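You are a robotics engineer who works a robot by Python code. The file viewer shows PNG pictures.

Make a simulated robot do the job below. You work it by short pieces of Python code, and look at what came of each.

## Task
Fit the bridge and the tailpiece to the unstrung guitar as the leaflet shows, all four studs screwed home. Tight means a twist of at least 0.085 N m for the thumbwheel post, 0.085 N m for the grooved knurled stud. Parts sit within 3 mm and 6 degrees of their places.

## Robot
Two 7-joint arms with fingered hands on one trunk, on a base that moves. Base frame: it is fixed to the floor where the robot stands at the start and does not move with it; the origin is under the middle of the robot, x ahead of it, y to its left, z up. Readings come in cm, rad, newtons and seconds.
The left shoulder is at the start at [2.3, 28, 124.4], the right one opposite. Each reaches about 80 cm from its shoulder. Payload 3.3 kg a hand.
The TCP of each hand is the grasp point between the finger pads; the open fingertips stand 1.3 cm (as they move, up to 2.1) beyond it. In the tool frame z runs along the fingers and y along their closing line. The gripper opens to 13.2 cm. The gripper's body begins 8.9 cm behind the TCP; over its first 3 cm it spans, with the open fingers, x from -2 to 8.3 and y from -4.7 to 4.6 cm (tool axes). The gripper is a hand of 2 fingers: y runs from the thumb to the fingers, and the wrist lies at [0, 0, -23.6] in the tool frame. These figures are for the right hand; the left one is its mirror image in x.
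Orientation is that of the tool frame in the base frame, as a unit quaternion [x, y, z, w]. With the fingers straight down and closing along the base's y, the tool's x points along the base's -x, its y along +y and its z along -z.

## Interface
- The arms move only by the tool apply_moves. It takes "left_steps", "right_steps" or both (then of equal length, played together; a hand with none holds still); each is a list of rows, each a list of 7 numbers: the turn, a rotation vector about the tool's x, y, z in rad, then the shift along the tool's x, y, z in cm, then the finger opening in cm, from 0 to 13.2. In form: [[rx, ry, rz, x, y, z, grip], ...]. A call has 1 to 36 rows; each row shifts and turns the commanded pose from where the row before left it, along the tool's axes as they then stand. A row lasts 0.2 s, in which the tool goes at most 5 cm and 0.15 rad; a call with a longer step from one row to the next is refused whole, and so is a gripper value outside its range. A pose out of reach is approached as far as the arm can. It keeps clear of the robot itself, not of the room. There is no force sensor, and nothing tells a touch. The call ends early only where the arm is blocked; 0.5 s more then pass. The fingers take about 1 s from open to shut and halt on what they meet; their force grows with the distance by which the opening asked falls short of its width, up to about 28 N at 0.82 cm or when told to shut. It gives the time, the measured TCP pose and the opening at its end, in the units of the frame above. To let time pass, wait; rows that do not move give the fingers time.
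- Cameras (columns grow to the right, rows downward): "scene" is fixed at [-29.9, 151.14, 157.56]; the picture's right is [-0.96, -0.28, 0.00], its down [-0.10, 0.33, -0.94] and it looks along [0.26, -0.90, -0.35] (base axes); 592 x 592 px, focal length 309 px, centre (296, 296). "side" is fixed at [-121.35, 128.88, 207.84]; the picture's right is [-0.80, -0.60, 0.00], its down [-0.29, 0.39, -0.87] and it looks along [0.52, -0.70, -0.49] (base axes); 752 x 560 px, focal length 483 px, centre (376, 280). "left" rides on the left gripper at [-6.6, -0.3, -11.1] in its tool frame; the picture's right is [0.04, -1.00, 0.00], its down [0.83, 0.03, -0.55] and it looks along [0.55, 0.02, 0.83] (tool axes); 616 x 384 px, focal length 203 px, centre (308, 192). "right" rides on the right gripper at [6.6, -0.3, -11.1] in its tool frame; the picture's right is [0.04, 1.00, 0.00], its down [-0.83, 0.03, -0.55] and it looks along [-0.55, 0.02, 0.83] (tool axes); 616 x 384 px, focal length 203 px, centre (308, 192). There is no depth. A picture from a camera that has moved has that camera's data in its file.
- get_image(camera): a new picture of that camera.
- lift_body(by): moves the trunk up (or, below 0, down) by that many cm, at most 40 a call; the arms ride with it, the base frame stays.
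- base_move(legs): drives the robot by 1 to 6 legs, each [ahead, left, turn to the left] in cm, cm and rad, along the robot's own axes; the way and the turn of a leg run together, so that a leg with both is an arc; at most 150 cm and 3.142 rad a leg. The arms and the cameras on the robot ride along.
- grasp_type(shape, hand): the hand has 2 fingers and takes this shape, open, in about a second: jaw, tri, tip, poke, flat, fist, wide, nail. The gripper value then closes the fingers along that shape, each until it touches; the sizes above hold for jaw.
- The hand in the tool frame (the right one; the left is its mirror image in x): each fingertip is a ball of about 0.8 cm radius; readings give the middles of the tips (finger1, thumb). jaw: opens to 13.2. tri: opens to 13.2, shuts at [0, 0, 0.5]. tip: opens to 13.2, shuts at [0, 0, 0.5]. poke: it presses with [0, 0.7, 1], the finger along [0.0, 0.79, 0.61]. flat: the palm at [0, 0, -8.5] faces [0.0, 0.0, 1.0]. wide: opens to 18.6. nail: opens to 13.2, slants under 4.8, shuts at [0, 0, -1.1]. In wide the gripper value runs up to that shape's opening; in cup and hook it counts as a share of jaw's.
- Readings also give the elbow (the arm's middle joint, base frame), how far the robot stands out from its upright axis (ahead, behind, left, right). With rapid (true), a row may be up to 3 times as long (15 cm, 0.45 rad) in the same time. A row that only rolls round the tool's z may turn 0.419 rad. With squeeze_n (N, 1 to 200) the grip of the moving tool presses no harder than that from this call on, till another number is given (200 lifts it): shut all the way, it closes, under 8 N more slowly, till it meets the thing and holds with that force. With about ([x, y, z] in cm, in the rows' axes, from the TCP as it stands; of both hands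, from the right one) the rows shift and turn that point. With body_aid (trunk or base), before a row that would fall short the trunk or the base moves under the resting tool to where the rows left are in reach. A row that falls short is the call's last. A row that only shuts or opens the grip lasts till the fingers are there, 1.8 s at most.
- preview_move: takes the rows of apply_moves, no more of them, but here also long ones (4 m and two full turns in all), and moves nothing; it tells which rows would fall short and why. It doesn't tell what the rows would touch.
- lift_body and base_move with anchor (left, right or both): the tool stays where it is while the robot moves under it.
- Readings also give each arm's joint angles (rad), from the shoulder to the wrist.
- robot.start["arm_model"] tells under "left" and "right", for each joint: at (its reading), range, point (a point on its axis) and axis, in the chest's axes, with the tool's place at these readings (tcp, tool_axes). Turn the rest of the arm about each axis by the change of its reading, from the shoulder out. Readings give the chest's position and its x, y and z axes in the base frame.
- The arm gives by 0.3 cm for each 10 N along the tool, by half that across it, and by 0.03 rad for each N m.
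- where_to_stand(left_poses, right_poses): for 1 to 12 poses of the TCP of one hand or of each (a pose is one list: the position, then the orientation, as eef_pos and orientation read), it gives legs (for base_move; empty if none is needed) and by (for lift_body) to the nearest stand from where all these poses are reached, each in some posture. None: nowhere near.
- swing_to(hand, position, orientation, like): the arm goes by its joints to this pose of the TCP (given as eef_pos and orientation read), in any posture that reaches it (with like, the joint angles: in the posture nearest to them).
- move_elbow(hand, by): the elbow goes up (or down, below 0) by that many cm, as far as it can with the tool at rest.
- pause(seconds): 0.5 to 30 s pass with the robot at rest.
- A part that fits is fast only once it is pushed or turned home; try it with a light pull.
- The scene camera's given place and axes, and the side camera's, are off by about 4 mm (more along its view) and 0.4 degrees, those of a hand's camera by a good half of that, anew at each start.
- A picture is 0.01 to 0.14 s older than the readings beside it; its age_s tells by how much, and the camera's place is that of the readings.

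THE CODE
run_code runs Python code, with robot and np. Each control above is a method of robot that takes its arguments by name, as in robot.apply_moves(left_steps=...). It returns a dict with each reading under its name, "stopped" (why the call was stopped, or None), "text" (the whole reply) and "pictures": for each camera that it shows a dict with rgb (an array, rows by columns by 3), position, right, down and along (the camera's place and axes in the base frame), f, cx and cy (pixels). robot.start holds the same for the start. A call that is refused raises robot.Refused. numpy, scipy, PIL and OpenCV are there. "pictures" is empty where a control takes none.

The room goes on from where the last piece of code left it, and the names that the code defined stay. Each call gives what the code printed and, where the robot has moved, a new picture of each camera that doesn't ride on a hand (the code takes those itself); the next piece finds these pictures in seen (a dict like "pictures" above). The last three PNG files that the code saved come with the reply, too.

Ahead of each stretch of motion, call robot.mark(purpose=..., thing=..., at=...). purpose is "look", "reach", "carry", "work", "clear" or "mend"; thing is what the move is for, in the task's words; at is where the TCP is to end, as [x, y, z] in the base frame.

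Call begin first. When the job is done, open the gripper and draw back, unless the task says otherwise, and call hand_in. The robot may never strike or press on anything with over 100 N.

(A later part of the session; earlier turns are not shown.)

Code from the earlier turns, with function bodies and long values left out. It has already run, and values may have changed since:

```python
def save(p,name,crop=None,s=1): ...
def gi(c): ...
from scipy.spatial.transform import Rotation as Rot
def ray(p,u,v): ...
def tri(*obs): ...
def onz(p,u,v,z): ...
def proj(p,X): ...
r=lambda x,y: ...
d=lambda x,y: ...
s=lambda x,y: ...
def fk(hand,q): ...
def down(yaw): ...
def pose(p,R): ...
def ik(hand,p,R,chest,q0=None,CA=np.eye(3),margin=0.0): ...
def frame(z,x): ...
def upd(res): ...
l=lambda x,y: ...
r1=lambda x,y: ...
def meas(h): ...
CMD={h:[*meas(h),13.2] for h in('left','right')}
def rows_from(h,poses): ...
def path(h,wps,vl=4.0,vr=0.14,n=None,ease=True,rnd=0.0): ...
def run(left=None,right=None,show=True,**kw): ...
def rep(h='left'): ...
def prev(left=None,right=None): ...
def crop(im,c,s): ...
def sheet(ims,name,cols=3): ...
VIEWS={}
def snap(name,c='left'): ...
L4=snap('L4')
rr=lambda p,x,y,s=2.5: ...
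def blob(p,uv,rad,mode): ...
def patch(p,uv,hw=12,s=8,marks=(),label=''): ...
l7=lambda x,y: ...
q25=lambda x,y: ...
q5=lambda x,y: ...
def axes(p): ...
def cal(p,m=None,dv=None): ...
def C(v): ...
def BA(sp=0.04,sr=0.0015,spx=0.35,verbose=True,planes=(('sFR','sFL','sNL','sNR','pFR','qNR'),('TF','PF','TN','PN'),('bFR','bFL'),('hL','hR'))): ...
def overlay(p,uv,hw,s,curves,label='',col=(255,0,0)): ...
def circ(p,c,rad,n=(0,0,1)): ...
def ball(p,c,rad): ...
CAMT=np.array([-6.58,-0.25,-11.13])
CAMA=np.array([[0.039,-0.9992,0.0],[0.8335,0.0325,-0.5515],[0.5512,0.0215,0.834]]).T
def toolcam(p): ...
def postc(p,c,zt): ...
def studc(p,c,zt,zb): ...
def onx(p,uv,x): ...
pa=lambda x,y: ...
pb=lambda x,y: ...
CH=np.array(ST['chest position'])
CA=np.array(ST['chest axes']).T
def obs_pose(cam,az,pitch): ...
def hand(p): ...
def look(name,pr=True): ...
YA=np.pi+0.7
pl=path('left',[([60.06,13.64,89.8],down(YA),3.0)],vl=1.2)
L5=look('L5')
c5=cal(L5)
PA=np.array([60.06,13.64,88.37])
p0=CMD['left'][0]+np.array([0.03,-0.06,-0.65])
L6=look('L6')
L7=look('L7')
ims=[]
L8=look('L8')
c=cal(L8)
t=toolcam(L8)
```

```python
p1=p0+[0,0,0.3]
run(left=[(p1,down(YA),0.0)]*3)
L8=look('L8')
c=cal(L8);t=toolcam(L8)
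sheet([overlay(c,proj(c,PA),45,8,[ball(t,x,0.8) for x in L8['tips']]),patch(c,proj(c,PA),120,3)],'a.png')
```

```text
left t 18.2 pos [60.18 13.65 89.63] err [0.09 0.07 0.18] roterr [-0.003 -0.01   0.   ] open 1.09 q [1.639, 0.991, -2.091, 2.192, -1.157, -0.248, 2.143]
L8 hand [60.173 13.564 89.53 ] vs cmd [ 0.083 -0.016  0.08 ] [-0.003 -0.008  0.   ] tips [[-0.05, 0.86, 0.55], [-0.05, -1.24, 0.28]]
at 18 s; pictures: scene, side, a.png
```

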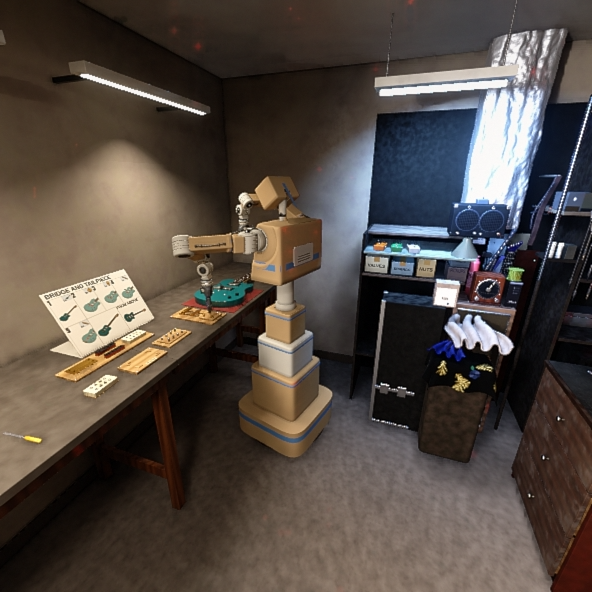

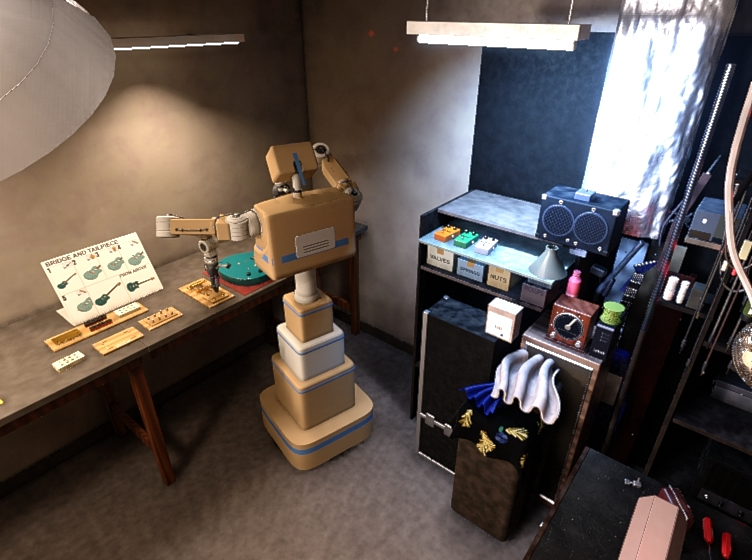

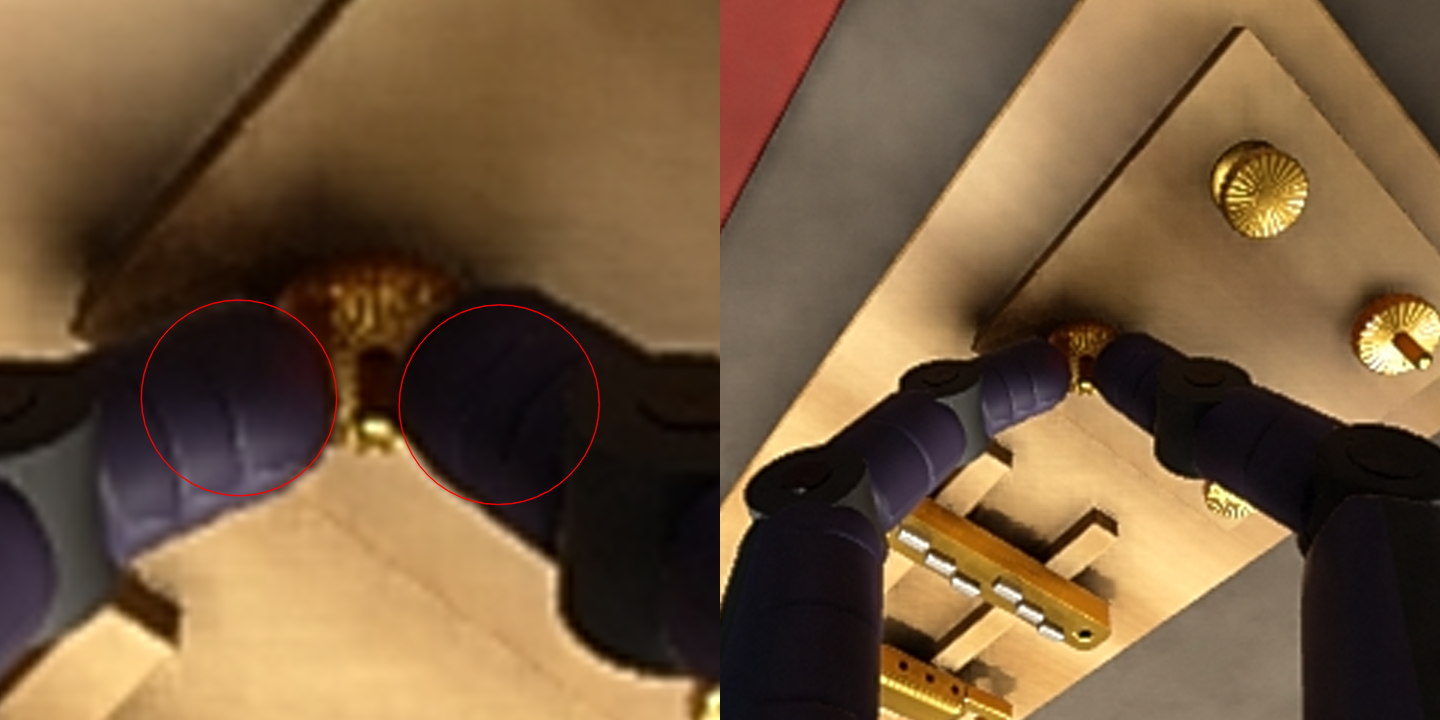

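```python
t=toolcam(L8);u0=proj(cal(L8),PA)
f3=lambda x,y:u0-120+np.array([x-720,y])/3
print([onx(t,f3(*q),-1.0) for q in((940,378),(808,480),(1212,378),(1390,455))])
for q in ([1.649,0.997,-2.093,2.199,-1.162,-0.243,2.147],[1.634,0.99,-2.094,2.185,-1.152,-0.253,2.136],[1.635,0.988,-2.094,2.183,-1.157,-0.246,2.138],[1.639,0.991,-2.091,2.192,-1.157,-0.248,2.143]):
    print(CH+CA@fk('left',q)[0])
def br(p,g=0.45):
    q=dict(p);q['rgb']=(255*(p['rgb']/255.)**g).astype(np.uint8);return q
sheet([patch(br(p),np.array([308,205]),85,8)[200:1100] for p in (L5,L8)],'a.png',1)
```

```text
[array([-1.   ,  2.489, -1.176]), array([-1.   ,  3.924, -4.122]), array([-1.   , -2.505, -1.546]), array([-1.   , -4.615, -3.991])]
[59.786 13.645 90.29 ]
[59.895 13.587 89.843]
[59.808 13.678 89.859]
[59.808 13.508 90.049]
at 18 s; pictures: a.png
```

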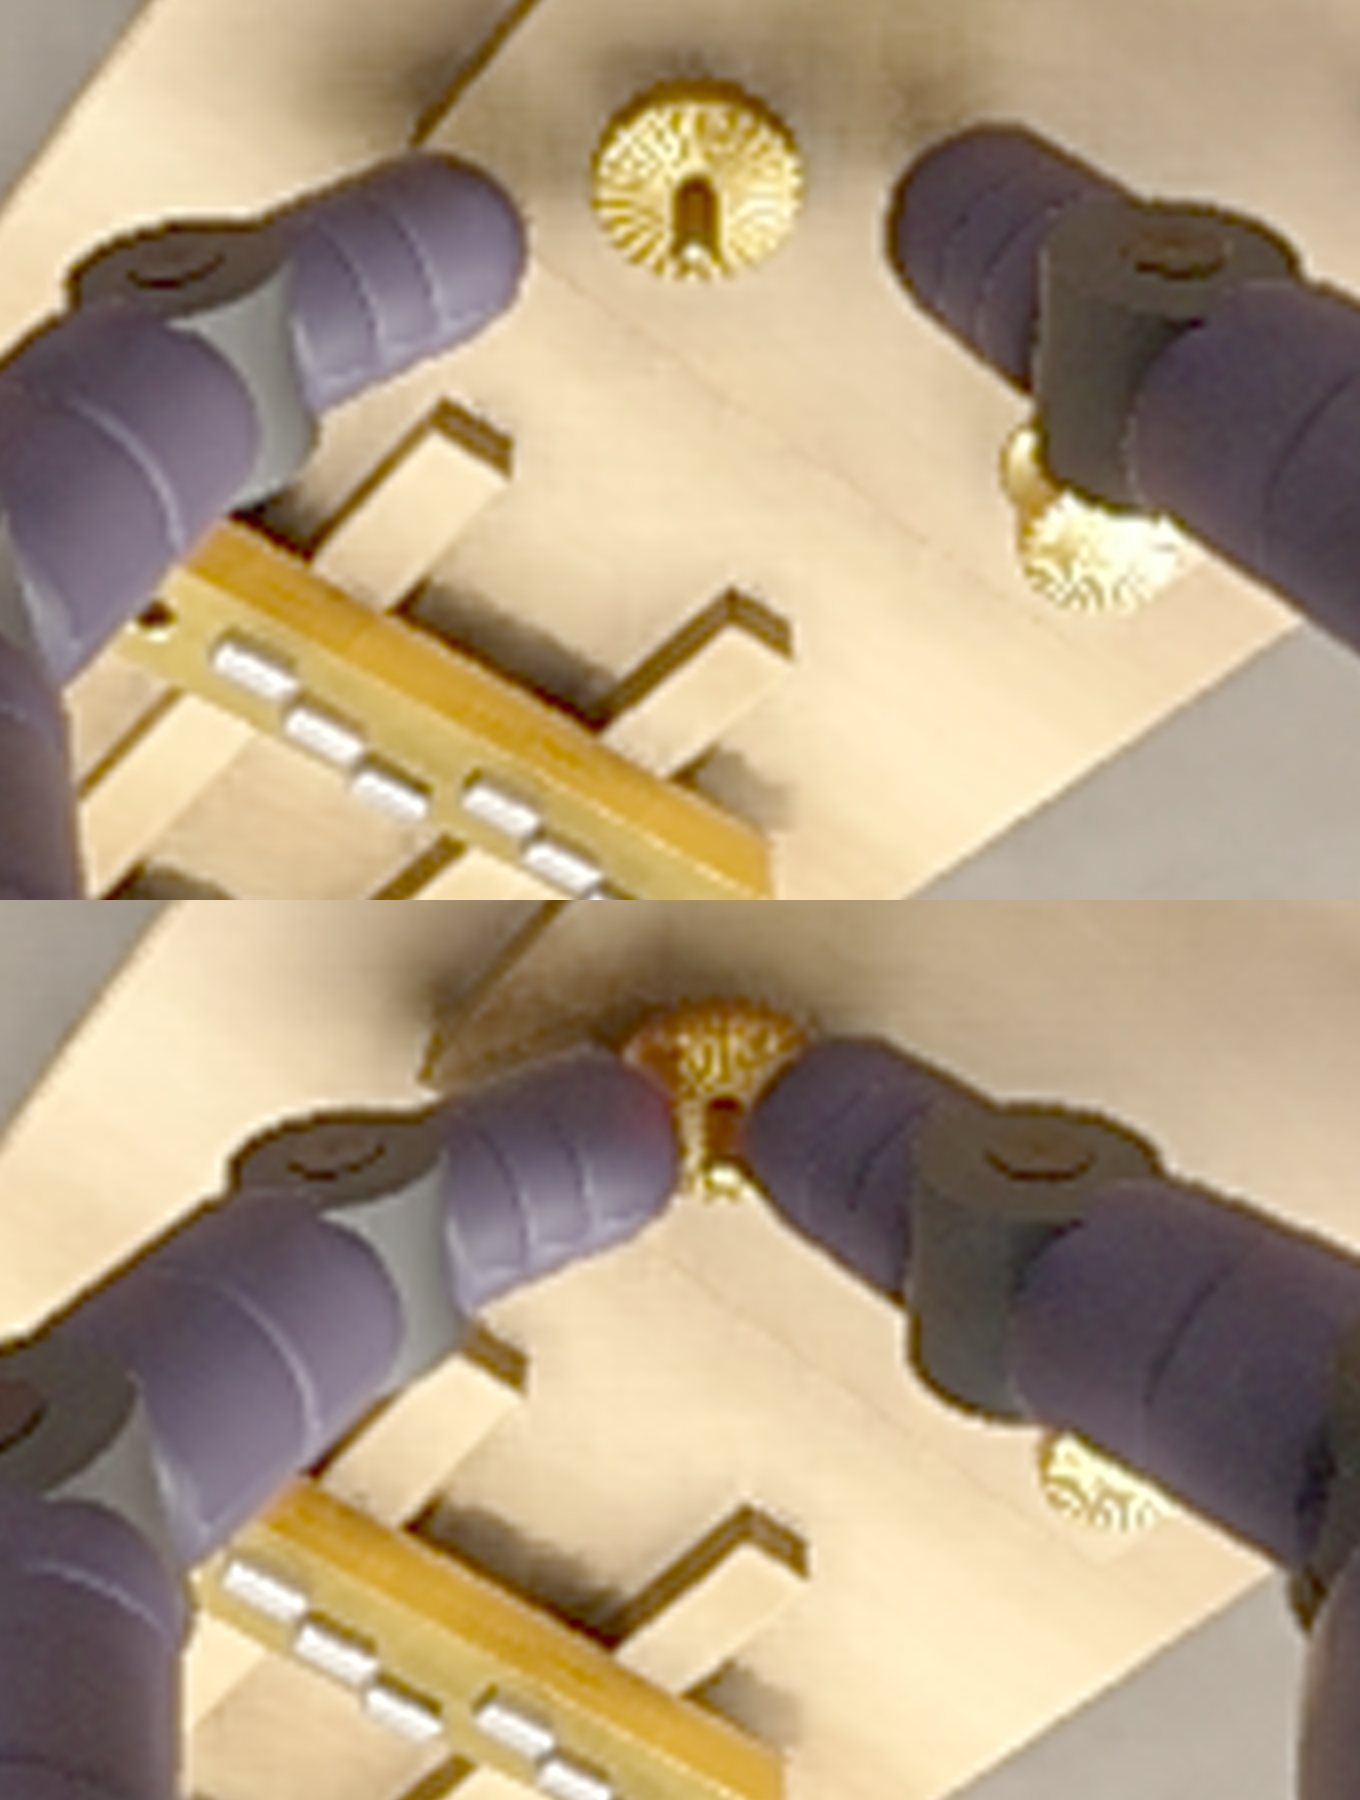

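```python
robot.mark(purpose='mend',thing='thumbwheel post',at=[60.1,13.6,89.0])
run(left=[(p1,down(YA),2.6),(p1+[0,0,0.6],down(YA),3.2),(p1+[0,0,1.6],down(YA),4.0),(p1+[0,0,2.6],down(YA),5.0)],show=False)
res=upd(robot.grasp_type(shape='nail',hand='left'));print(res['text'])
L9=look('L9')
sheet([patch(br(L9,0.6),np.array([308,192]),190,3)],'a.png',1)
```

```text
time: 20.9
left_eef_pos: [60.09, 13.55, 92.16]
left_orientation: [0.939, 0.343, 0.004, 0.003]
left_opening: 13.13
left_shape: nail
left_fingertips: [[-0.05, 7.31, 0.58], [-0.01, -7.46, 0.45]]
left_joint angles: [1.709, 1.014, -2.059, 2.251, -1.227, -0.188, 2.192]
left_elbow: [57.58, 32.09, 129.93]
right_eef_pos: [58.71, -32.15, 115.63]
right_orientation: [0.15, 0.989, -0.001, -0.002]
right_opening: 13.18
right_shape: jaw
right_fingertips: [[0.01, 7.39, 0.52], [-0.09, -7.33, 0.48]]
right_joint angles: [2.189, 0.054, -1.833, 1.398, -1.47, 0.635, 1.295]
right_elbow: [41.3, -44.65, 144.95]
trunk travel left (down, up): [-57.1, 19.0]
robot x, y, heading: [23.89, -10.66, -0.299]
stands out: [44.3, 29.3, 58.4, 33.8]
chest position: [24.28, -11.14, 128.88]
chest axes: [[0.9553, -0.2956, -0.0113], [0.2956, 0.9553, -0.0015], [0.0113, -0.002, 0.9999]]
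L9 hand [60.146 13.534 92.107] vs cmd [ 0.056 -0.046  0.057] [-0.    -0.007 -0.   ] tips [[-0.05, 7.31, 0.58], [-0.01, -7.46, 0.45]]
at 21 s; pictures: scene, side, a.png
```

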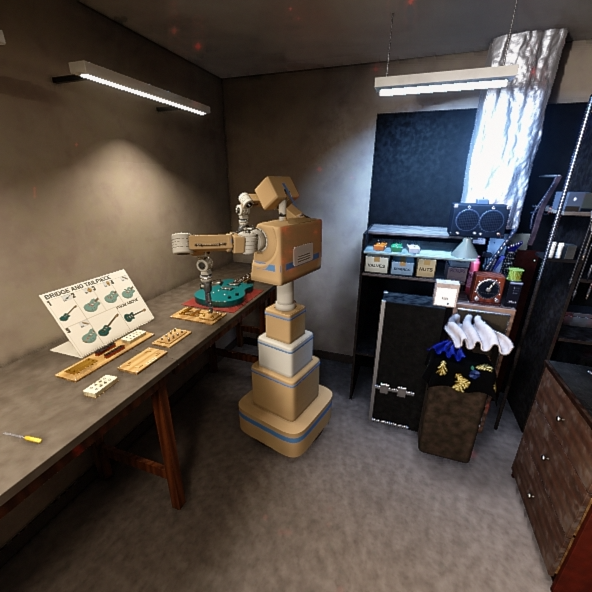

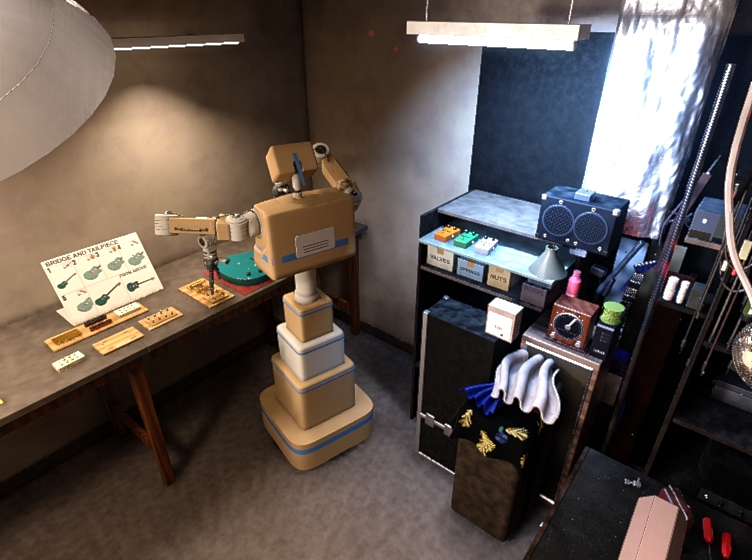

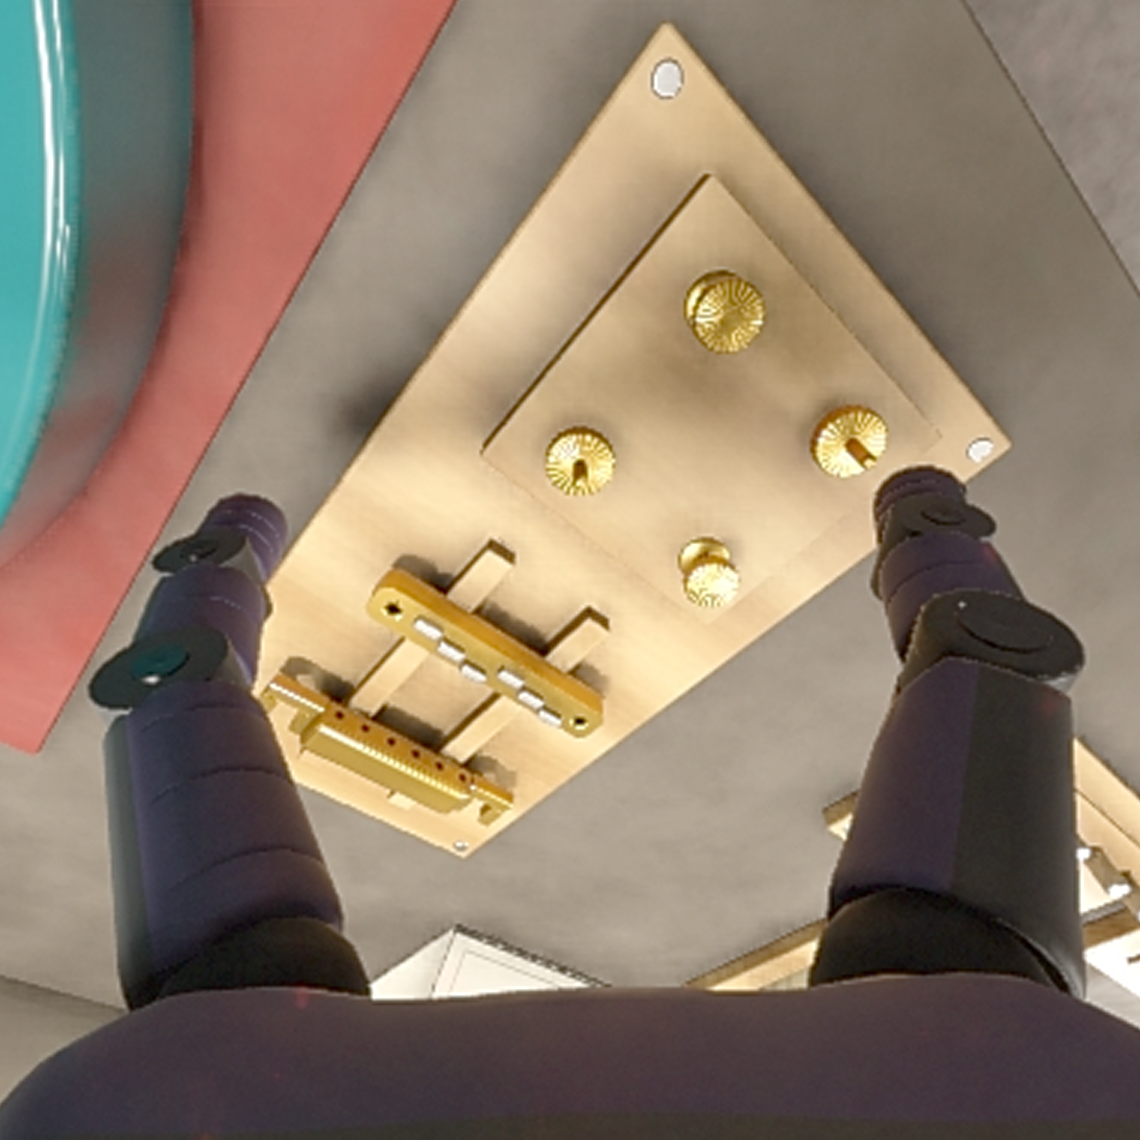

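```python
CMD['left'][2]=13.2
pz=lambda z:np.array([p1[0],p1[1],z])
run(left=[(pz(92.05),down(YA),9.0),(pz(92.0),down(YA),5.5),(pz(91.7),down(YA),3.0),(pz(91.2),down(YA),3.0),(pz(90.6),down(YA),3.0),(pz(90.1),down(YA),3.0),(pz(89.9),down(YA),3.0)])
L10=look('L10')
c=cal(L10);t=toolcam(L10)
sheet([overlay(br(c,0.6),np.array([308,205]),85,8,[ball(t,x,0.8) for x in L10['tips']])[200:1100]],'a.png',1)
```

```text
left t 24.2 pos [60.17 13.49 89.87] err [ 0.08 -0.09 -0.03] roterr [-0.003 -0.003  0.   ] open 3.04 q [1.639, 0.997, -2.072, 2.199, -1.176, -0.241, 2.149]
L10 hand [60.261 13.409 89.868] vs cmd [ 0.171 -0.171 -0.032] [-0.001 -0.008  0.   ] tips [[0.01, 2.31, -1.11], [0.01, -2.36, -1.11]]
at 24 s; pictures: scene, side, a.png
```

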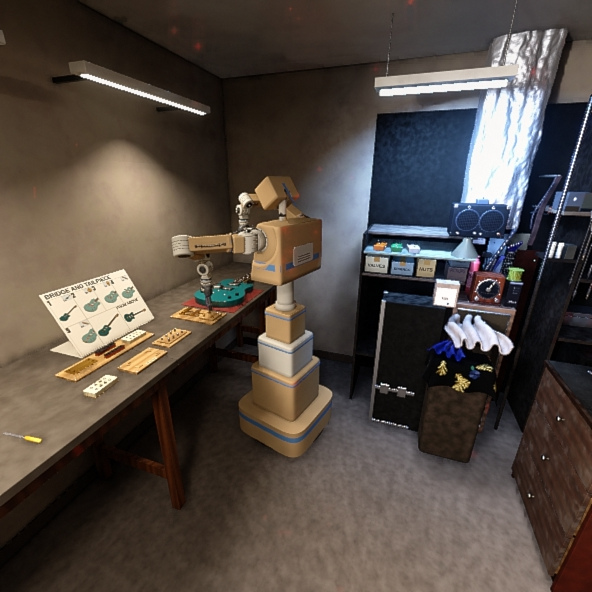

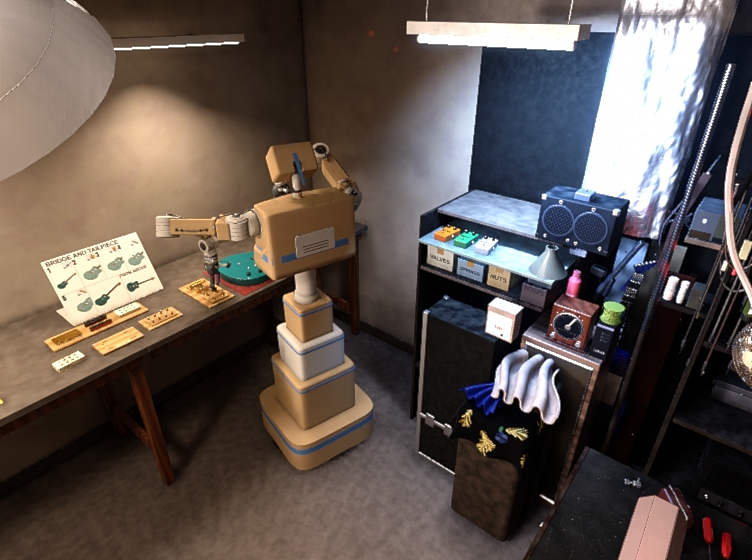

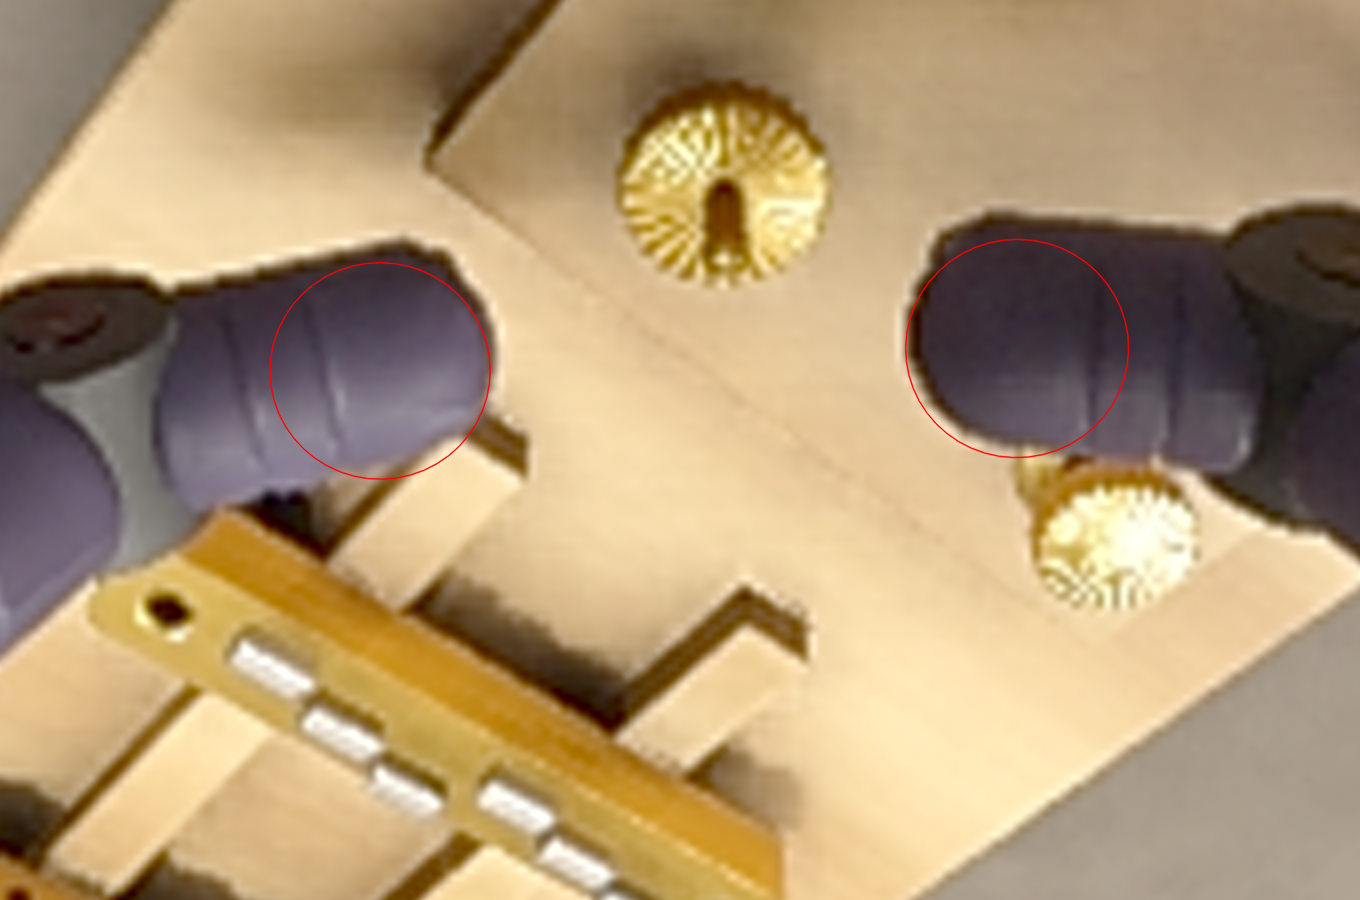

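```python
def intool(p,uv,zt):
    o,d=ray(toolcam(p),*uv);return o+d*(zt-o[2])/d[2]
w=intool(L10,(223+724/8,120+386/8),89.87-88.35);print('wheel in tool',w)
m_=onx(toolcam(L10),(223+701/8,120+555/8),0);print('tips mid',m_)
sh=down(YA).apply([w[0]+0.03,w[1]-m_[1],0]);print(sh)
p2=CMD['left'][0]+sh;p2[2]=88.1
run(left=path('left',[(p2,down(YA),3.0)],vl=0.7))
L11=look('L11')
c=cal(L11);t=toolcam(L11)
sheet([overlay(br(c,0.6),np.array([308,205]),85,8,[ball(t,x,0.8) for x in L11['tips']])[200:1100]],'a.png',1)
```

```text
wheel in tool [-0.07 -0.29  1.52]
tips mid [ 0.    -0.053 -1.061]
[-0.183  0.156  0.   ]
left t 25.4 pos [60.11 13.76 88.1 ] err [ 0.203  0.024 -0.   ] roterr [-0.002 -0.005  0.   ] open 3.04 q [1.581, 0.991, -2.082, 2.161, -1.131, -0.283, 2.11]
L11 hand [59.875 13.602 88.028] vs cmd [-0.032 -0.133 -0.072] [-0.001 -0.006 -0.   ] tips [[0.01, 2.31, -1.11], [0.01, -2.36, -1.11]]
at 25 s; pictures: scene, side, a.png
```

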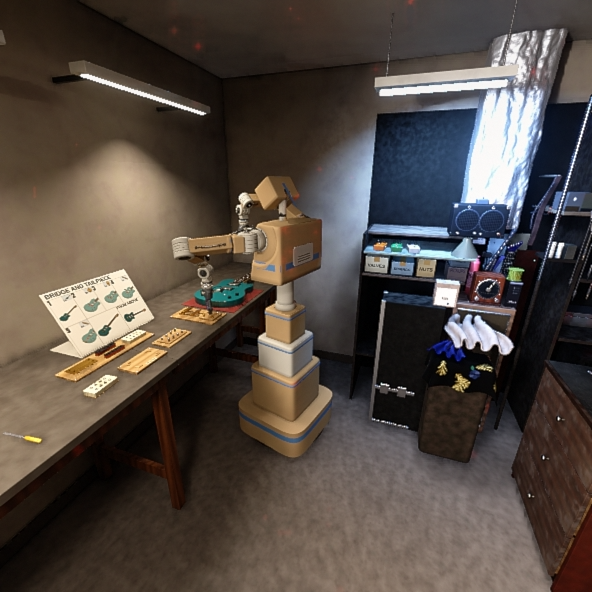

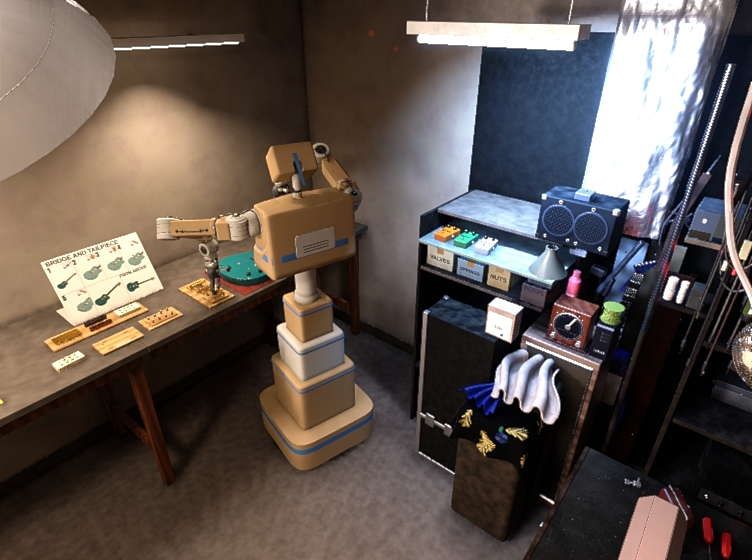

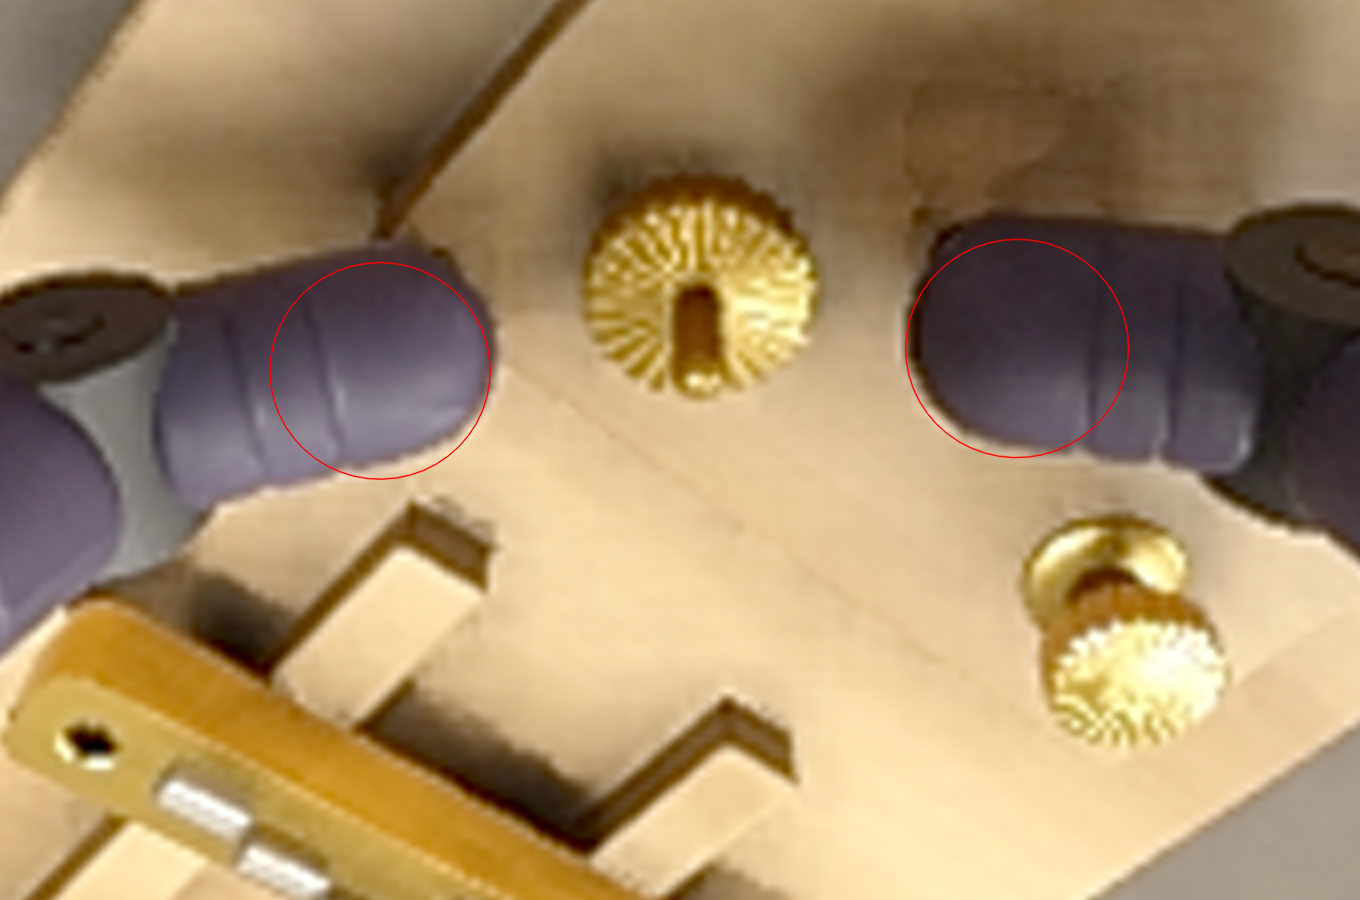

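```python
print(intool(L11,(223+702/8,120+(200+297)/8),88.06-88.35))
p3=p2+[0,0,-0.35]
run(left=[(p3,down(YA),3.0)])
L12=look('L12')
run(left=[(p3,down(YA),0.0)],squeeze_n=6)
L13=look('L13')
sheet([overlay(br(p,0.6),np.array([308,205]),85,8,[ball(toolcam(p),x,0.8) for x in p['tips']])[250:850] for p in(L12,L13)],'a.png',1)
```

```text
[-0.037 -0.073 -0.29 ]
left t 25.8 pos [59.86 13.71 87.76] err [-0.047 -0.026  0.01 ] roterr [-0.003 -0.003  0.   ] open 3.04 q [1.569, 0.99, -2.086, 2.154, -1.122, -0.291, 2.103]
L12 hand [59.861 13.709 87.727] vs cmd [-0.046 -0.027 -0.023] [-0.    -0.005  0.001] tips [[0.01, 2.31, -1.11], [0.01, -2.36, -1.11]]
left t 27.3 pos [60.04 13.61 87.82] err [ 0.133 -0.126  0.07 ] roterr [-0.004 -0.008  0.002] open 1.32 q [1.569, 0.988, -2.084, 2.154, -1.122, -0.291, 2.103]
L13 hand [60.082 13.538 87.735] vs cmd [ 0.176 -0.198 -0.015] [-0.002 -0.008  0.001] tips [[-0.03, 1.39, -1.16], [0.07, -1.6, -1.16]]
at 27 s; pictures: scene, side, a.png
```

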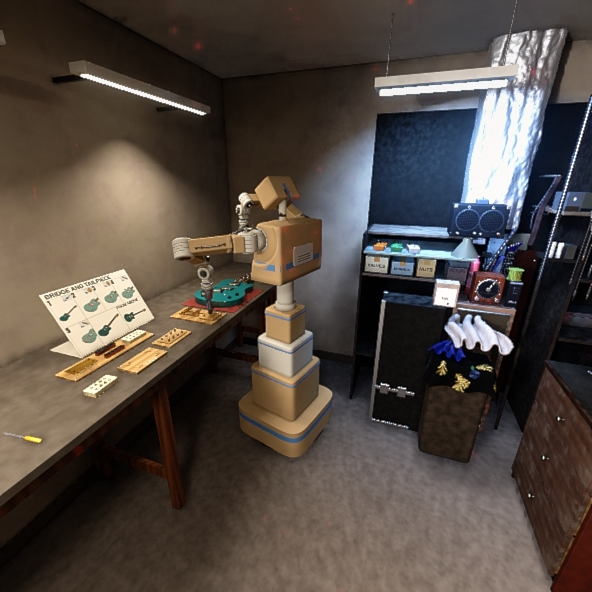

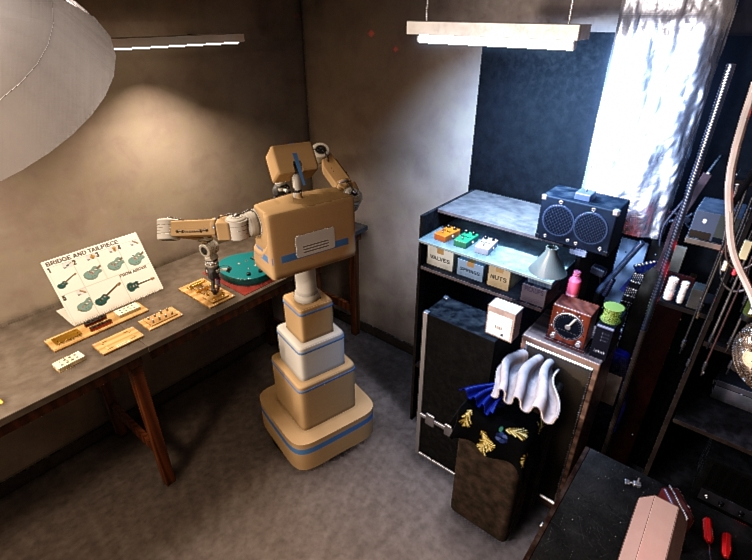

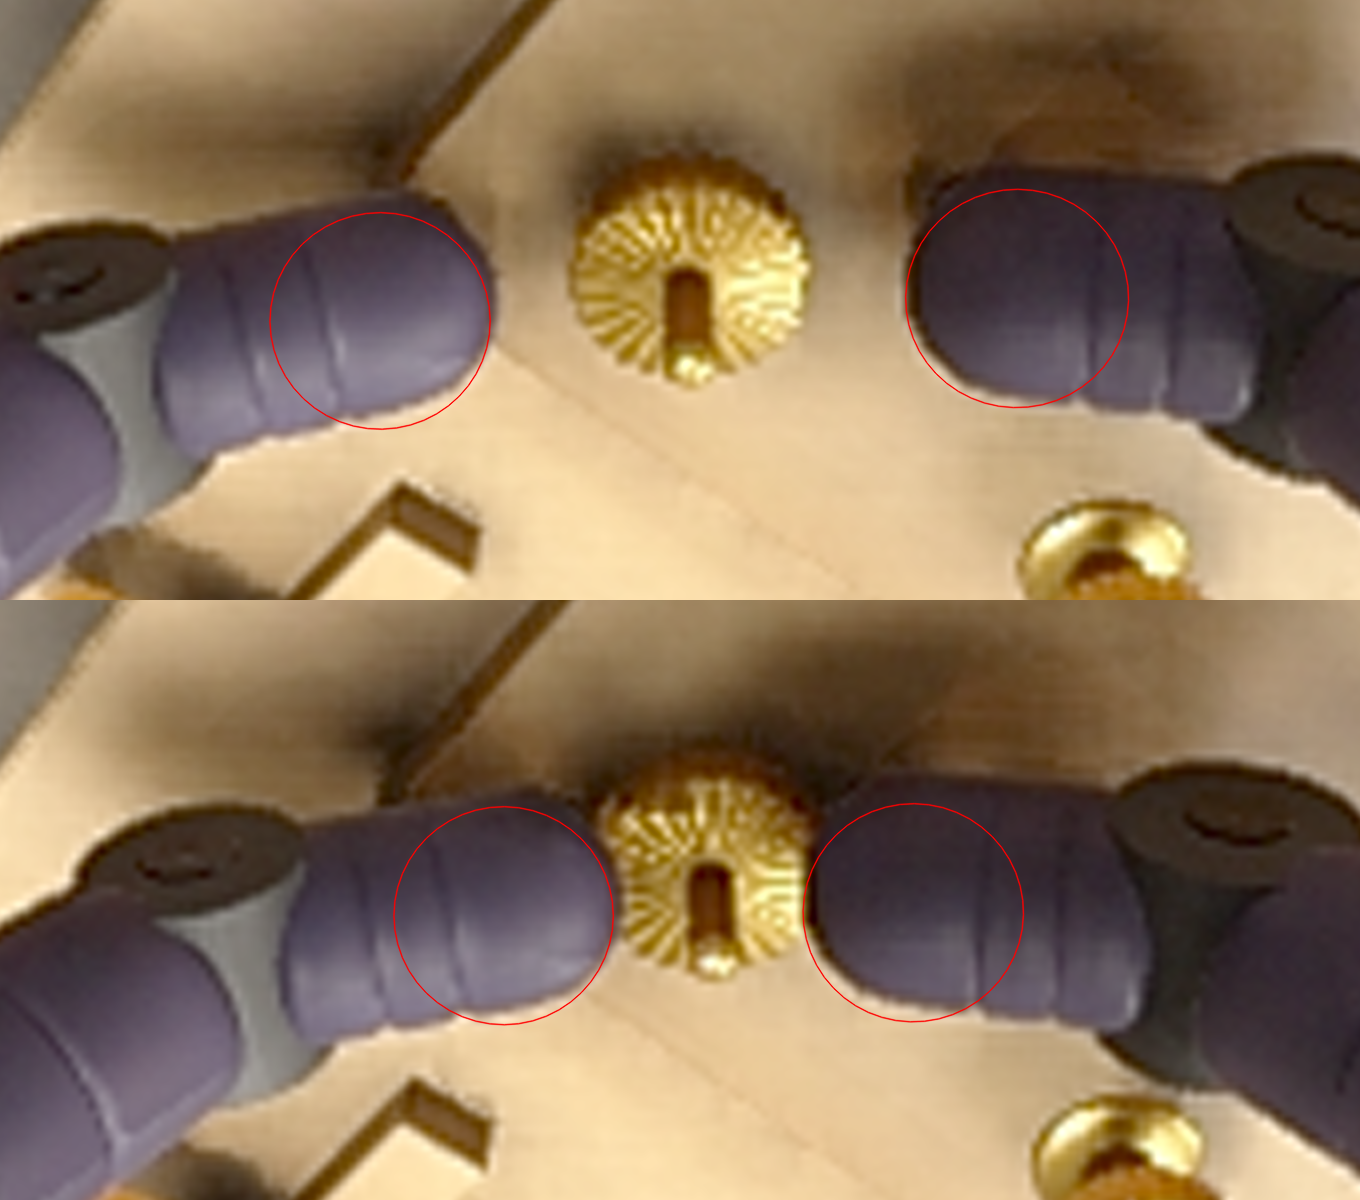

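```python
robot.mark(purpose='carry',thing='thumbwheel post',at=[70.1,-13.4,91.8])
run(left=[(p3+[0,0,z],down(YA),0.0) for z in (0.5,1.2,2.0,2.8)])
L14=look('L14')
sheet([overlay(br(p,0.6),np.array([308,190]),85,8,[])[100:1000] for p in(L14,)],'a.png',1)
```

```text
left t 28.5 pos [59.84 13.77 90.66] err [-0.067  0.034  0.11 ] roterr [-0.004 -0.008  0.002] open 1.18 q [1.665, 1.007, -2.08, 2.225, -1.185, -0.232, 2.164]
L14 hand [59.943 13.73  90.524] vs cmd [ 0.037 -0.006 -0.026] [-0.001 -0.007 -0.   ] tips [[0.0, 1.29, -1.07], [0.03, -1.68, -1.12]]
at 28 s; pictures: scene, side, a.png
```

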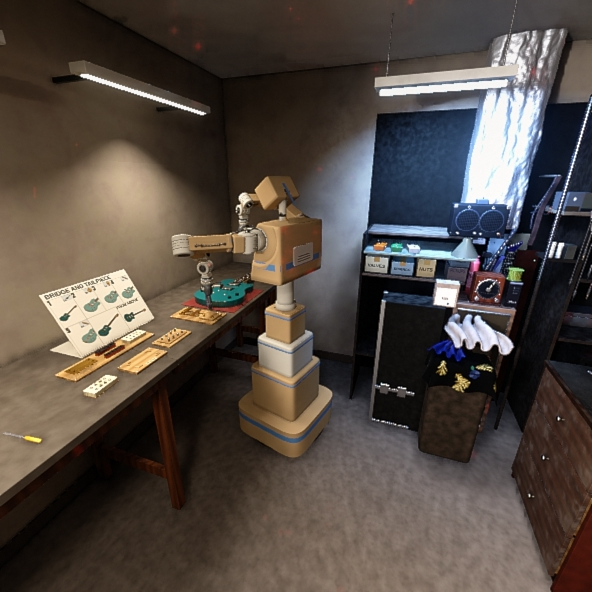

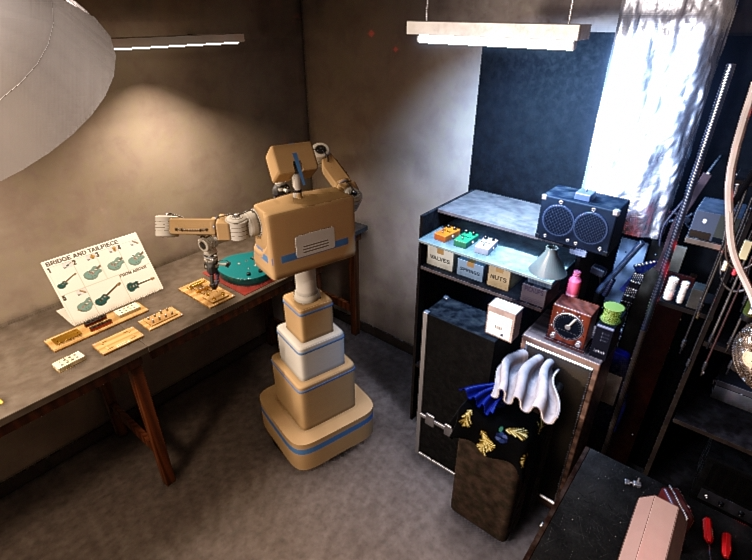

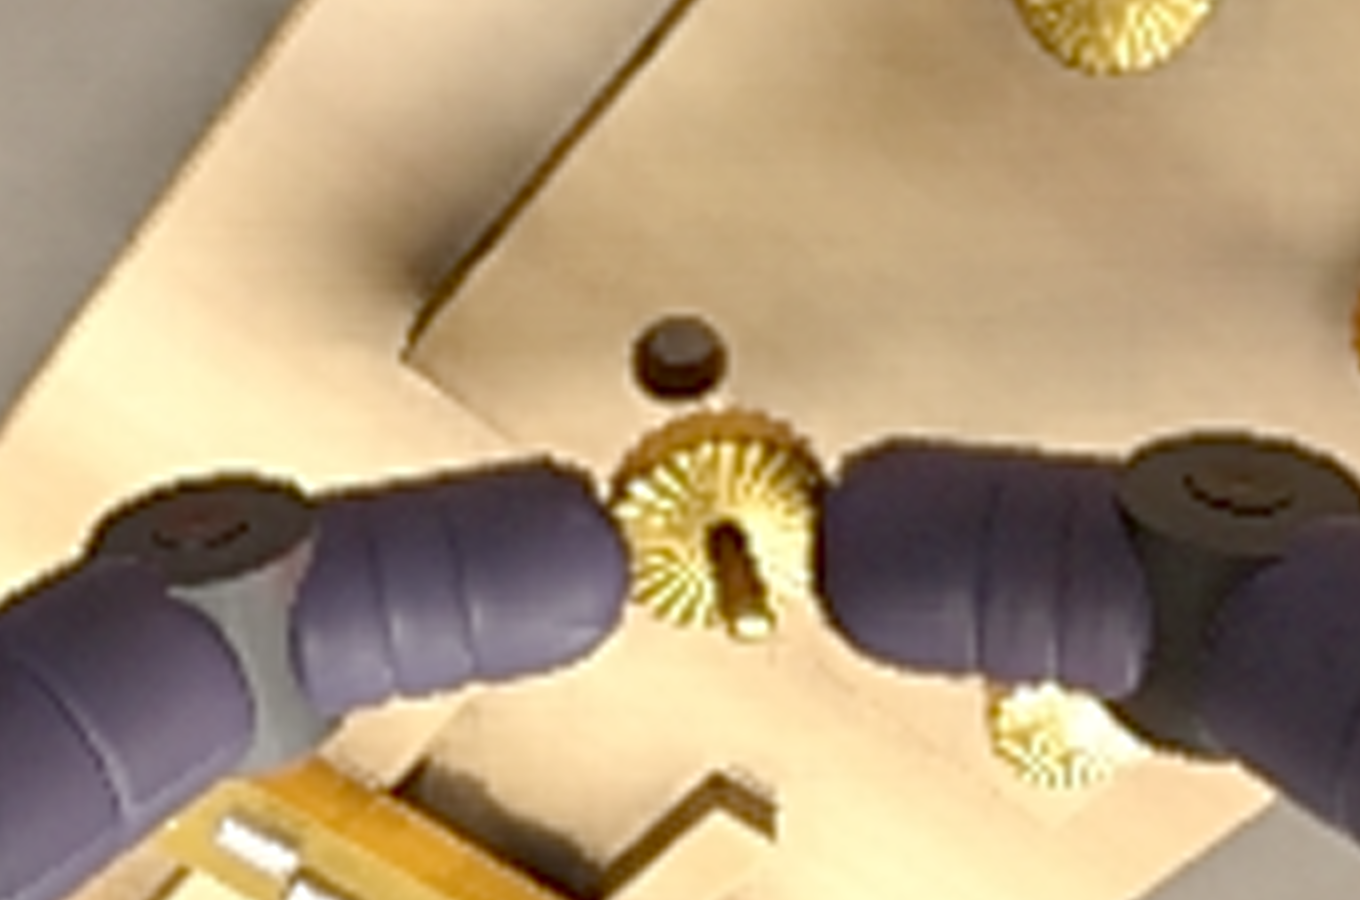

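```python
t=toolcam(L14);g=lambda x,y:np.array([223+x/8,105+(y+100)/8])
print('DIP',onx(t,g(200,530),-1),onx(t,g(1238,495),-1))
def postm(p,c,ax,L=0.9):
    c=np.array(c,float);ax=np.array(ax,float);ax/=np.linalg.norm(ax)
    return [circ(p,c,0.93,ax),circ(p,c-0.45*ax,0.93,ax),circ(p,c,0.18,ax),circ(p,c+1.15*ax,0.18,ax),circ(p,c-(0.45+L)*ax,0.38,ax)]
ims=[]
w12=intool(L12,(223+689/8,120+(250+283)/8),-0.6);print(w12)
ims.append(overlay(toolcam(L12),np.array([311,187]),25,20,postm(toolcam(L12),w12,[0,0,-1])))
w14=intool(L14,g(725,535),-0.62);print(w14)
ims.append(overlay(t,np.array([311,187]),25,20,postm(t,w14,[0,-0.14,-1])))
sheet([i[100:900,100:900] for i in ims],'a.png')
CMD['right'][0],CMD['right'][1]=meas('right')
pO,RO=obs_pose([45.5,-23,101.5],1.15,0.08);print(pO)
pr=path('right',[([52,-27,108],frame([0.35,0.5,-0.75],[0.7,-0.7,0.1]),5.0),([49.5,-18,98],RO,0.5),(pO,RO,0.5)],rnd=2)
prev(right=pr)
```

```text
DIP [-1.     3.273 -1.839] [-1.    -3.611 -1.871]
[ 0.094  0.035 -0.6  ]
[-0.068 -0.244 -0.62 ]
[ 50.078 -13.505  94.034]
36 rows: right hand would fall short: row 28, 29, 30, 31, 32, 33, 34, 35, 36 (row 28: joint 7 at its end (1 is at the shoulder); short by 0.5 cm and 0.07 rad; another posture of the arm reaches the last pose; with body_aid the robot looks for a place from which the rows are in reach)
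right fingertips at the last pose, as now bent (base frame): [[56.9, -16.2, 94.2], [43.4, -10.2, 94.1]]
at 28 s; pictures: scene, side, a.png
```

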